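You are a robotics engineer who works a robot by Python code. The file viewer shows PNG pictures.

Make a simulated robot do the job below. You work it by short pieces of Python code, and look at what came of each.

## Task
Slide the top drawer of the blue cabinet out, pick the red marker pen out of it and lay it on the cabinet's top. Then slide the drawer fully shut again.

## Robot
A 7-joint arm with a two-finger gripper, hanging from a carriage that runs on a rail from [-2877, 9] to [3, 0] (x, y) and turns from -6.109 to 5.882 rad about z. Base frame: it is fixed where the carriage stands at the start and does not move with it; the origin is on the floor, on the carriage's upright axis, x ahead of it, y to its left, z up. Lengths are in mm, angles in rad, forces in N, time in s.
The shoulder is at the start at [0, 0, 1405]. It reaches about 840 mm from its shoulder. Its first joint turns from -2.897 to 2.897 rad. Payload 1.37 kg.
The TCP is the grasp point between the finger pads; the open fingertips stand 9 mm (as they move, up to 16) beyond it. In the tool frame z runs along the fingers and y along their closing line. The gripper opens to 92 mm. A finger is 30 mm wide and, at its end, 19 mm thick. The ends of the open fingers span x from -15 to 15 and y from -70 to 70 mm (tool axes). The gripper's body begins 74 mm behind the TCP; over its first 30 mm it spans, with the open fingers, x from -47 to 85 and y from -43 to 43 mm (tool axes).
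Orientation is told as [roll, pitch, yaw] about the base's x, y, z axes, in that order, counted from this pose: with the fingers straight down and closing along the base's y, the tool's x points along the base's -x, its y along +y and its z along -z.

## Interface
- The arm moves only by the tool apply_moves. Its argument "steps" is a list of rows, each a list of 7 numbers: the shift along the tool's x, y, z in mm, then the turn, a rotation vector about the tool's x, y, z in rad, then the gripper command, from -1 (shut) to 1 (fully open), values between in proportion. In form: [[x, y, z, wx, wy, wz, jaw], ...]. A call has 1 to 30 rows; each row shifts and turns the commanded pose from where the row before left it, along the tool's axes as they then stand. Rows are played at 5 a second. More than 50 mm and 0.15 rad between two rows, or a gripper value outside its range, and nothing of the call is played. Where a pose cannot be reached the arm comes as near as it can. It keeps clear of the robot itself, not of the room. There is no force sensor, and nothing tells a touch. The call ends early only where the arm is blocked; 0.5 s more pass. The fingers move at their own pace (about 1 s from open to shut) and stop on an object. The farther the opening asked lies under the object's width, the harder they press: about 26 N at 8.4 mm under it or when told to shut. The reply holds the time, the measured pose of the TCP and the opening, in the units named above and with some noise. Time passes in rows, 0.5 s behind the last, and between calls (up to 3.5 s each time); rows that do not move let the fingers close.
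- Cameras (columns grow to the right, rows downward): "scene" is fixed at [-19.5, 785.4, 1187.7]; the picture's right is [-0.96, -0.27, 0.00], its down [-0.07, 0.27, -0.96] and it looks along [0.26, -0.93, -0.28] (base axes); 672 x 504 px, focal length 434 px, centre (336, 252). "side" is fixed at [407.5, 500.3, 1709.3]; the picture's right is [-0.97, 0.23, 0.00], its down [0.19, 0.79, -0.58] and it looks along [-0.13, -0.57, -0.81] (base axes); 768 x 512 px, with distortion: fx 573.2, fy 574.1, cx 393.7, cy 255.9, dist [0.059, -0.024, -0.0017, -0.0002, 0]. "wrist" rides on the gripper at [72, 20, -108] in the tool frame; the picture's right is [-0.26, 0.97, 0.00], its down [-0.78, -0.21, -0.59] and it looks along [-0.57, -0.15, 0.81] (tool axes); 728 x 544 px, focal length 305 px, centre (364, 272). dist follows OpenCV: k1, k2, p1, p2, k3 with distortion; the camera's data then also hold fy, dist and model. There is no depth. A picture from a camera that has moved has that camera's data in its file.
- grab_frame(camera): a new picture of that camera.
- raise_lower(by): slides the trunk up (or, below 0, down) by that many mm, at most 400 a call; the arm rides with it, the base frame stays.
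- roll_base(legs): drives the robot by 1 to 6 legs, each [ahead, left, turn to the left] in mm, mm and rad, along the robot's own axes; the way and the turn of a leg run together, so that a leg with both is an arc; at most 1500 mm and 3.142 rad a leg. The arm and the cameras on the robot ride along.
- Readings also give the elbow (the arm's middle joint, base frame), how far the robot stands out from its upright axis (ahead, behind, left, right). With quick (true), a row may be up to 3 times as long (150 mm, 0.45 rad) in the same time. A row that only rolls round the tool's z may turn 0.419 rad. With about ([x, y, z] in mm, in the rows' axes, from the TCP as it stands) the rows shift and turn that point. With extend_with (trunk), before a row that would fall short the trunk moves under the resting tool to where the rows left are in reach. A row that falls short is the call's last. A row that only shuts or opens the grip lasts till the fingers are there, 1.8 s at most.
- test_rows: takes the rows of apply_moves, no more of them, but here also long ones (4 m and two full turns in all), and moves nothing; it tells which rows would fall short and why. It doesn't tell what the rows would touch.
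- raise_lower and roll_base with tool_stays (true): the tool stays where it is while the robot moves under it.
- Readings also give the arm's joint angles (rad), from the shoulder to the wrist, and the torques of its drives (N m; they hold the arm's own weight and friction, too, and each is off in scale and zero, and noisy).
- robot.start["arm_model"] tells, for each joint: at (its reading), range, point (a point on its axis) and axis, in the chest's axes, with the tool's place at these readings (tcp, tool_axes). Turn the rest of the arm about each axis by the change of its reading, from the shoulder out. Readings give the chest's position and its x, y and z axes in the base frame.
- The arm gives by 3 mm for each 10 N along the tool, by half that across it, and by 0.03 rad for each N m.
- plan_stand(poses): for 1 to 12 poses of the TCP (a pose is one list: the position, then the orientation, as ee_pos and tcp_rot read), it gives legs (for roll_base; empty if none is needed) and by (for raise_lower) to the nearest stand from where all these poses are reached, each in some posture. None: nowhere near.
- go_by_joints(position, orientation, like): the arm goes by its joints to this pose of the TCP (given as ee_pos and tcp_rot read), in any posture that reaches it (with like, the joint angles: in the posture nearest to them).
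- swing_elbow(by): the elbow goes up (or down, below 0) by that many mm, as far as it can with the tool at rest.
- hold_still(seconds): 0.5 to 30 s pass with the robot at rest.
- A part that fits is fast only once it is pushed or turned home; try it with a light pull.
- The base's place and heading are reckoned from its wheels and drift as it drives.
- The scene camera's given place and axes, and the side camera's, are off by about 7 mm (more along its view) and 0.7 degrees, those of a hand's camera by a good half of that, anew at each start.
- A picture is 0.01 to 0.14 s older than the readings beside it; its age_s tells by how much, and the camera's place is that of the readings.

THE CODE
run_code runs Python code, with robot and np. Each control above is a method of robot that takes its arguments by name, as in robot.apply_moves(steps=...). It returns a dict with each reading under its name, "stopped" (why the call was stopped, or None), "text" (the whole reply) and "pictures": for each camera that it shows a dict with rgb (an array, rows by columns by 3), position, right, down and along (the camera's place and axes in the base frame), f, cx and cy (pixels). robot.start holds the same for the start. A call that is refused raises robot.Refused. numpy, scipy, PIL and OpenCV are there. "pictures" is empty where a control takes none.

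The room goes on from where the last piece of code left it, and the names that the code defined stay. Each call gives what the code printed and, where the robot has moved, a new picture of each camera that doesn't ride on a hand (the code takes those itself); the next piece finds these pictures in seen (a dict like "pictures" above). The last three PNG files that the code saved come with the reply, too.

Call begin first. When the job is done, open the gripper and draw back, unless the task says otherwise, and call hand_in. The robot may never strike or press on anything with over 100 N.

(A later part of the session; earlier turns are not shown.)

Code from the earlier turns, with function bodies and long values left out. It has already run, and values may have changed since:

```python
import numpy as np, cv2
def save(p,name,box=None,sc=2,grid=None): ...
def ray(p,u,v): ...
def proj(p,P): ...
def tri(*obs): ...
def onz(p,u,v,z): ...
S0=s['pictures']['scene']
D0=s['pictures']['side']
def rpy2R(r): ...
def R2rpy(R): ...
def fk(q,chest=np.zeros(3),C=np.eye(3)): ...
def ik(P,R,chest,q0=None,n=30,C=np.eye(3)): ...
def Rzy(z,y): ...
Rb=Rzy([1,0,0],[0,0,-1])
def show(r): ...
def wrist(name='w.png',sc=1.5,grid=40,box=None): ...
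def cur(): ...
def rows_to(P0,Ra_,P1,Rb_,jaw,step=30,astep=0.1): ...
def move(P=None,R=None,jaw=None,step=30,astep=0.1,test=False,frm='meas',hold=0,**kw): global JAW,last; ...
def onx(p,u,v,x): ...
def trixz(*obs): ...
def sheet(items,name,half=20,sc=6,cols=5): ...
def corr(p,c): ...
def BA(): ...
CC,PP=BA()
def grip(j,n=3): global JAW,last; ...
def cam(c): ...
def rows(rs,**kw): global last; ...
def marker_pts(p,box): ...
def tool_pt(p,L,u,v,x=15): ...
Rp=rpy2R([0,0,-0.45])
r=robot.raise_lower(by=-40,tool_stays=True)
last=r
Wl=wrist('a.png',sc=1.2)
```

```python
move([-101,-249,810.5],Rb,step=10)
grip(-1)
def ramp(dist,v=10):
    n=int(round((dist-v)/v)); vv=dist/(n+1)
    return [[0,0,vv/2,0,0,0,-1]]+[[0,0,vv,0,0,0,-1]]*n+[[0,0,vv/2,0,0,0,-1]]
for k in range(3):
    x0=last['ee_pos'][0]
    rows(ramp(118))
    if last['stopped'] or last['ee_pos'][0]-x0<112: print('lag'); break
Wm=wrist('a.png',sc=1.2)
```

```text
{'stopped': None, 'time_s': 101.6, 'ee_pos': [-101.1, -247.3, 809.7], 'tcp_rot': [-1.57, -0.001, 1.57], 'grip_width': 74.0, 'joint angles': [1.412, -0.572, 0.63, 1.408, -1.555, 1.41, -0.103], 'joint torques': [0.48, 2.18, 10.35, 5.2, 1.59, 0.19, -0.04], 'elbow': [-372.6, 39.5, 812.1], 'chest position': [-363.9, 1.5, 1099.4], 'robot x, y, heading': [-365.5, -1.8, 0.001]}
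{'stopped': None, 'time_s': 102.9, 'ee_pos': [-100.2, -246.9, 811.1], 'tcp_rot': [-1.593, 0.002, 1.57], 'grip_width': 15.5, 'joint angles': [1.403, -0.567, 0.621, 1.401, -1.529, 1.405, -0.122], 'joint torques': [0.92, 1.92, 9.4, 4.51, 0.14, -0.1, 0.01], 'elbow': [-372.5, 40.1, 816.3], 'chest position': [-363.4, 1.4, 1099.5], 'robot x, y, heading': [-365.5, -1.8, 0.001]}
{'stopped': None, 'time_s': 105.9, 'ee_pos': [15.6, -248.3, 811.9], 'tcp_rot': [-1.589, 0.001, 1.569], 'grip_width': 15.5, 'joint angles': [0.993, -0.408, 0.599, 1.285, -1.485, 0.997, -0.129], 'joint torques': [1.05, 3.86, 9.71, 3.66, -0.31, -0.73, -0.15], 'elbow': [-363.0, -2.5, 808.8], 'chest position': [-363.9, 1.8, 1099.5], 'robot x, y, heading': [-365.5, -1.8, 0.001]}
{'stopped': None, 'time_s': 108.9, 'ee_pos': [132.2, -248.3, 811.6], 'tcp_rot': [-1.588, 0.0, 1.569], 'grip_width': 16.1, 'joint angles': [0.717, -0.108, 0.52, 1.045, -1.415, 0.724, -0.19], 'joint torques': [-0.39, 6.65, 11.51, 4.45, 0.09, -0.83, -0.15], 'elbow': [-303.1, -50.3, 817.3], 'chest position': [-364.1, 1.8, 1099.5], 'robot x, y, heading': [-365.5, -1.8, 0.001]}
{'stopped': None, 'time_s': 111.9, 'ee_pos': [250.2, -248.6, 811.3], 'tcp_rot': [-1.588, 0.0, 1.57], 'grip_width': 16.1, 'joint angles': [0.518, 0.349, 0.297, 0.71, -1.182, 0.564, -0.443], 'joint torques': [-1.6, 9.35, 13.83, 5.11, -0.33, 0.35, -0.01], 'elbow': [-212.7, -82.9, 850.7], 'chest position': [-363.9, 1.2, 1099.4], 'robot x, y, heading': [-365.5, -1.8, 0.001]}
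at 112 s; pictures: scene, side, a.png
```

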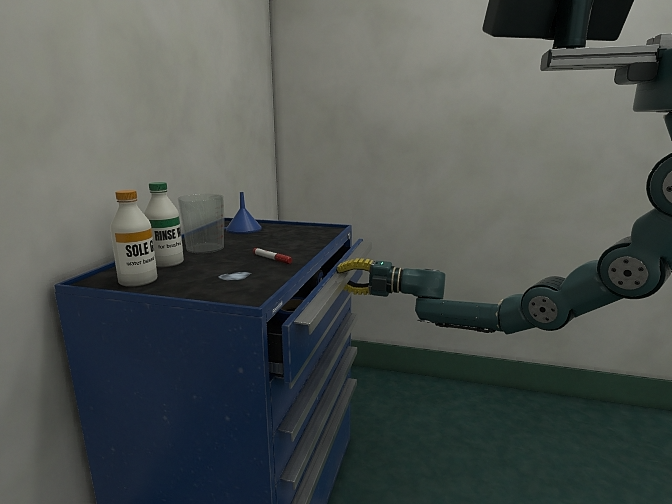

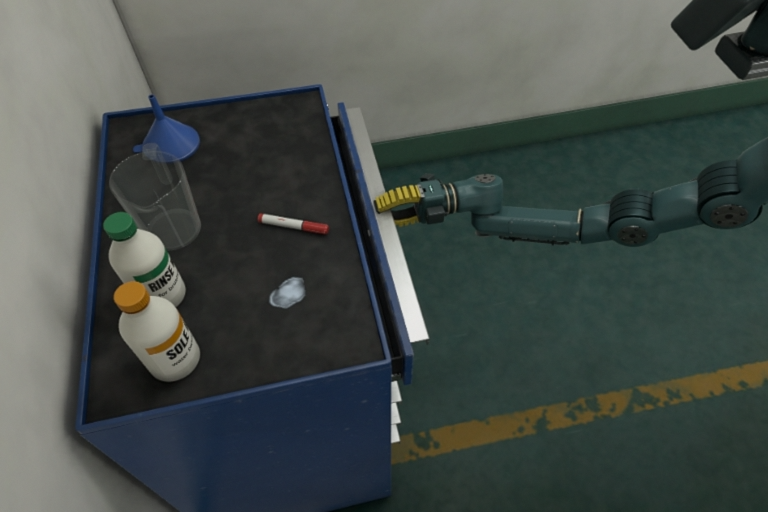

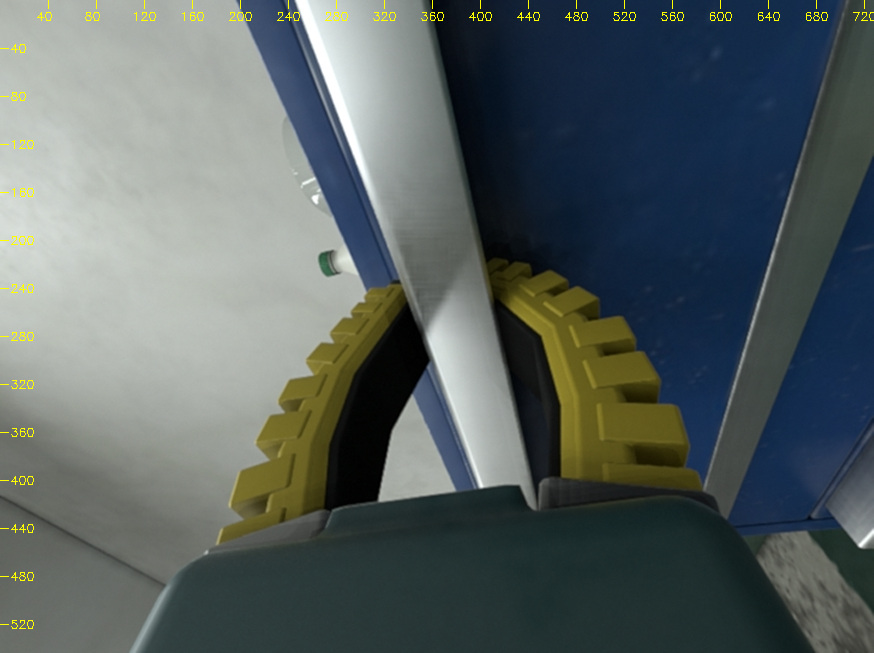

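```python
xs=last['ee_pos'][0]
rows([[0,0,5,0,0,0,-1]]*7); tot=35
for i in range(6):
    rows([[0,0,1.5,0,0,0,-1]]*2); tot+=3
    lag=tot-(last['ee_pos'][0]-xs); print('   lag',round(lag,1))
    if lag>4.5: break
Wm=wrist('a.png',sc=1.2)
save(cam('scene'),'b.png',(200,200,400,400),5,20)
```

```text
{'stopped': None, 'time_s': 113.6, 'ee_pos': [286.8, -247.8, 812.4], 'tcp_rot': [-1.588, 0.0, 1.569], 'grip_width': 16.1, 'joint angles': [0.468, 0.538, 0.176, 0.578, -1.042, 0.546, -0.592], 'joint torques': [-3.05, 11.72, 14.95, 5.78, -0.28, 1.76, -0.08], 'elbow': [-178.9, -90.8, 872.5], 'chest position': [-363.2, 1.4, 1099.2], 'robot x, y, heading': [-365.4, -1.8, 0.001]}
{'stopped': None, 'time_s': 114.4, 'ee_pos': [289.5, -248.2, 811.1], 'tcp_rot': [-1.589, 0.001, 1.569], 'grip_width': 15.6, 'joint angles': [0.463, 0.562, 0.159, 0.562, -1.021, 0.548, -0.614], 'joint torques': [-1.61, 11.27, 14.65, 5.36, -0.27, 1.23, -0.15], 'elbow': [-173.3, -93.2, 872.5], 'chest position': [-363.2, 1.7, 1099.3], 'robot x, y, heading': [-365.5, -1.8, 0.001]}
   lag -1.3
{'stopped': None, 'time_s': 115.0, 'ee_pos': [293.5, -247.6, 811.7], 'tcp_rot': [-1.593, 0.001, 1.569], 'grip_width': 15.3, 'joint angles': [0.459, 0.581, 0.145, 0.548, -1.004, 0.55, -0.634], 'joint torques': [-1.85, 10.26, 14.0, 5.17, -0.6, 1.11, -0.07], 'elbow': [-170.6, -95.3, 874.3], 'chest position': [-363.0, 1.6, 1099.4], 'robot x, y, heading': [-365.5, -1.8, 0.001]}
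   lag -2.3
{'stopped': None, 'time_s': 115.8, 'ee_pos': [294.0, -248.6, 811.5], 'tcp_rot': [-1.591, 0.002, 1.569], 'grip_width': 15.8, 'joint angles': [0.456, 0.595, 0.138, 0.538, -0.997, 0.548, -0.641], 'joint torques': [-0.75, 9.88, 13.43, 4.71, -0.67, 0.75, -0.04], 'elbow': [-168.9, -92.9, 879.0], 'chest position': [-363.6, 1.7, 1099.4], 'robot x, y, heading': [-365.6, -1.8, 0.001]}
   lag 0.2
{'stopped': None, 'time_s': 116.4, 'ee_pos': [294.6, -247.9, 812.4], 'tcp_rot': [-1.591, 0.002, 1.569], 'grip_width': 16.0, 'joint angles': [0.454, 0.607, 0.131, 0.529, -0.988, 0.55, -0.649], 'joint torques': [-1.11, 9.69, 12.51, 4.01, -0.84, -0.32, -0.02], 'elbow': [-166.9, -95.7, 882.5], 'chest position': [-365.1, 2.1, 1100.8], 'robot x, y, heading': [-365.6, -1.8, 0.001]}
   lag 2.6
{'stopped': None, 'time_s': 117.0, 'ee_pos': [296.5, -247.4, 812.9], 'tcp_rot': [-1.589, 0.002, 1.569], 'grip_width': 17.0, 'joint angles': [0.452, 0.618, 0.126, 0.52, -0.984, 0.55, -0.653], 'joint torques': [-3.16, 10.84, 11.7, 3.61, -0.87, -0.7, -0.12], 'elbow': [-163.8, -93.5, 881.6], 'chest position': [-364.7, 1.0, 1100.1], 'robot x, y, heading': [-365.6, -1.8, 0.001]}
   lag 3.7
{'stopped': None, 'time_s': 117.7, 'ee_pos': [299.7, -247.0, 812.4], 'tcp_rot': [-1.589, 0.002, 1.571], 'grip_width': 17.3, 'joint angles': [0.449, 0.639, 0.113, 0.506, -0.974, 0.552, -0.668], 'joint torques': [-2.12, 10.07, 11.26, 2.79, -1.11, -1.38, -0.01], 'elbow': [-164.0, -94.9, 885.7], 'chest position': [-364.6, 1.1, 1100.1], 'robot x, y, heading': [-365.5, -1.8, 0.001]}
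   lag 3.5
at 118 s; pictures: scene, side, a.png, b.png
```

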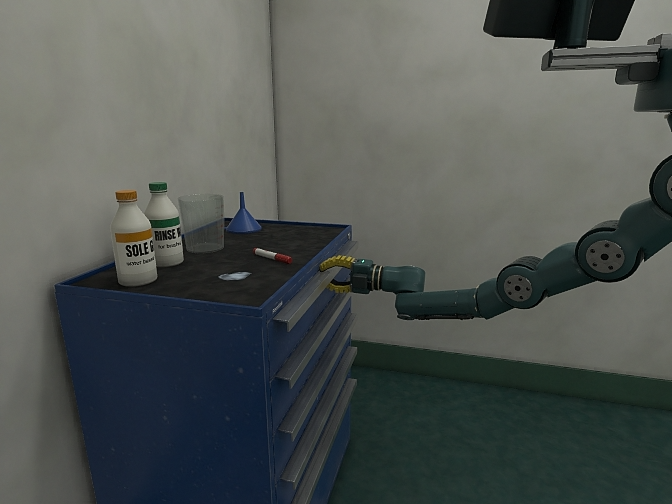

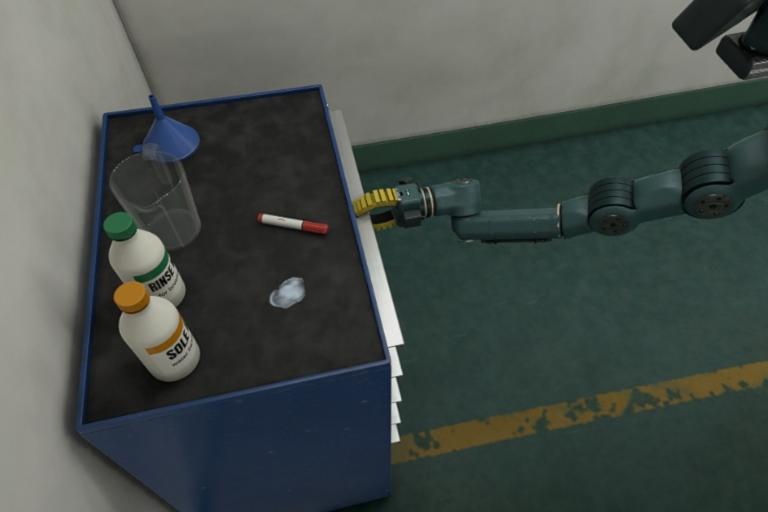

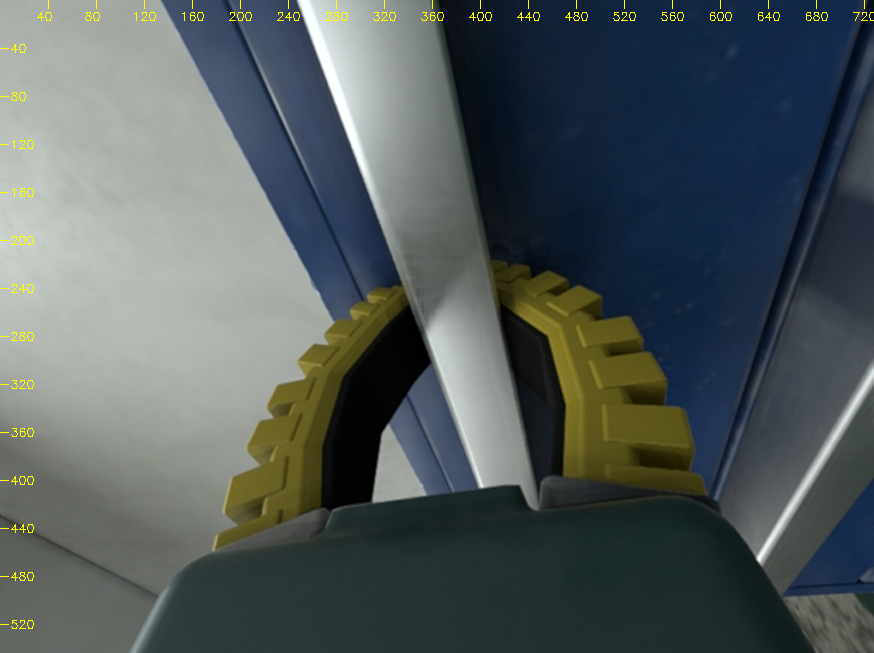

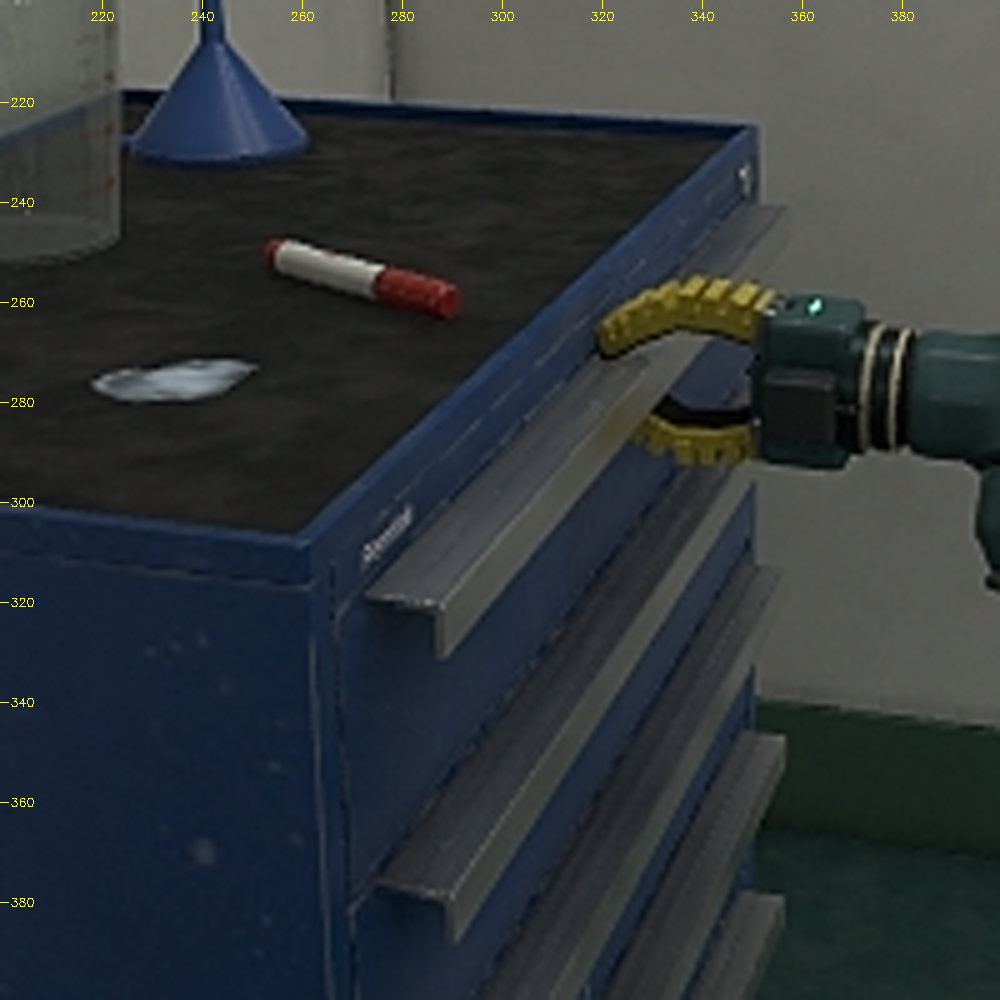

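```python
rows([[0,0,-3,0,0,0,-1]]*2+[[0,0,-1,0,0,0,j] for j in (-0.7,-0.4,-0.1,0.2)]+[[0,0,0,0,0,0,0.7]]*3); JAW=0.7
rows([[0,0,-8,0,0,0,0.7]]*3+[[0,0,-25,0,0,0,0.7]]*2+[[0,0,-30,0,0,0,1]]*4); JAW=1
last=robot.hold_still(seconds=2)
S9=cam('scene');D9=cam('side')
def shift(a,b,box):
    x0,y0,x1,y1=box
    A=cv2.cvtColor(a['rgb'],cv2.COLOR_RGB2GRAY)[y0:y1,x0:x1].astype(np.float32);B=cv2.cvtColor(b['rgb'],cv2.COLOR_RGB2GRAY)[y0:y1,x0:x1].astype(np.float32)
    M=np.eye(2,3,dtype=np.float32)
    cc,M=cv2.findTransformECC(A,B,M,cv2.MOTION_TRANSLATION,(3,100,1e-6),None,1)
    return round(cc,3),M[:,2].round(2)
print('handle end, side',shift(D0,D9,(392,325,412,352)),'scene',shift(S0,S9,(272,314,298,336)))
for n,b in dict(orange=(112,278,205,385),green=(100,208,190,280),funnel=(135,90,205,165),beaker=(108,150,205,250),corner=(70,405,110,440)).items(): print(n,shift(D0,D9,b))
a=np.hstack([S0['rgb'][170:420,90:380],S9['rgb'][170:420,90:380]]); save(a,'a.png',None,2.5)
a=np.hstack([D0['rgb'][70:450,60:420],D9['rgb'][70:450,60:420]]); save(a,'b.png',None,2)
```

```text
{'stopped': None, 'time_s': 119.8, 'ee_pos': [294.3, -249.3, 810.3], 'tcp_rot': [-1.572, 0.001, 1.571], 'grip_width': 78.8, 'joint angles': [0.463, 0.586, 0.157, 0.534, -1.045, 0.541, -0.597], 'joint torques': [-0.09, 11.68, 14.97, 5.51, 0.17, 1.05, -0.02], 'elbow': [-168.8, -96.0, 876.0], 'chest position': [-362.3, 1.4, 1099.7], 'robot x, y, heading': [-365.5, -1.8, 0.001]}
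{'stopped': None, 'time_s': 122.1, 'ee_pos': [100.3, -246.8, 811.6], 'tcp_rot': [-1.572, -0.001, 1.576], 'grip_width': 92.0, 'joint angles': [0.787, -0.215, 0.578, 1.114, -1.475, 0.794, -0.134], 'joint torques': [-0.77, 6.1, 12.78, 5.42, 1.13, 0.34, -0.07], 'elbow': [-326.2, -37.6, 813.2], 'chest position': [-362.2, 1.4, 1099.7], 'robot x, y, heading': [-365.5, -1.8, 0.001]}
handle end, side (0.999, array([ 0.02, -0.01], dtype=float32)) scene (0.994, array([ 0.  , -0.01], dtype=float32))
orange (0.999, array([ 0.01, -0.  ], dtype=float32))
green (0.999, array([ 0.  , -0.02], dtype=float32))
funnel (0.999, array([-0.01, -0.02], dtype=float32))
beaker (0.998, array([ 0.02, -0.01], dtype=float32))
corner (0.997, array([-0.03, -0.02], dtype=float32))
at 124 s; pictures: scene, side, a.png, b.png
```

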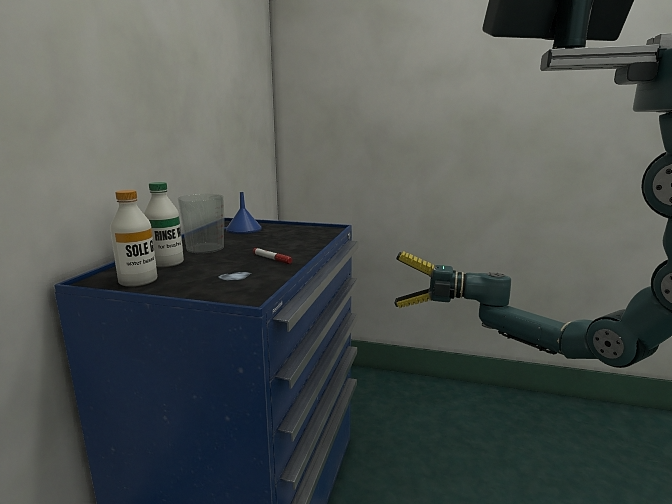

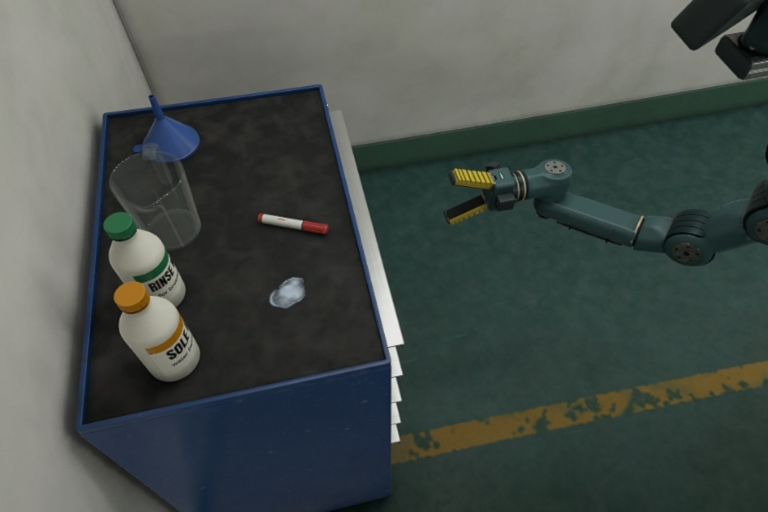

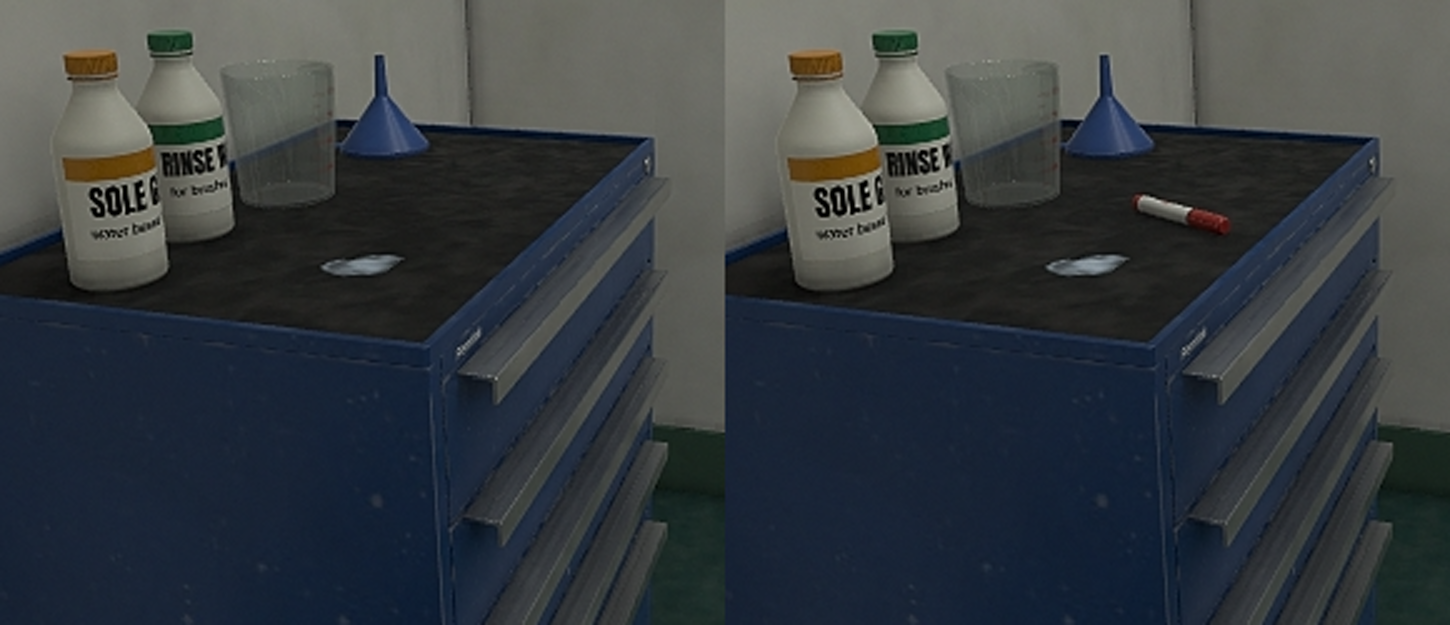

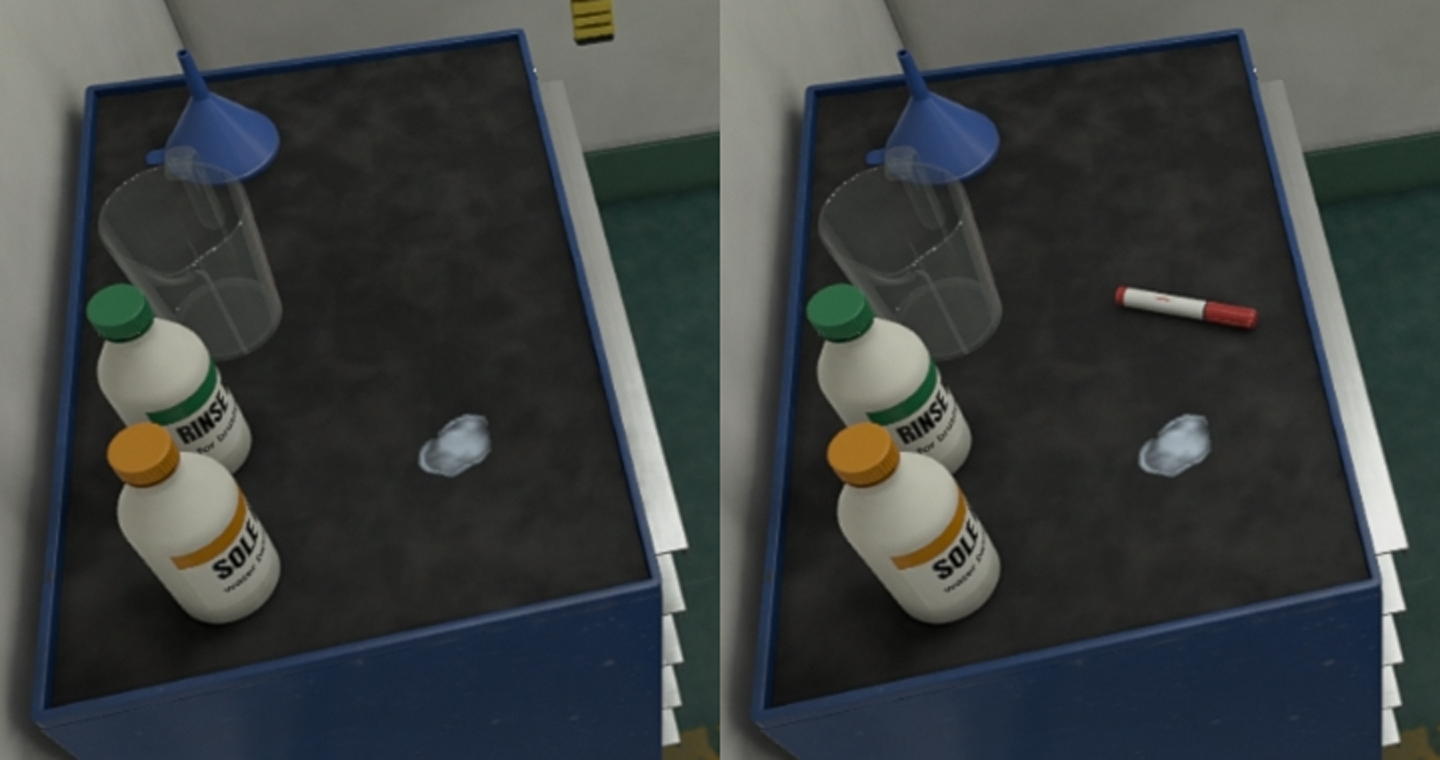

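Request:
hand_in()

```text
Handed in.
```

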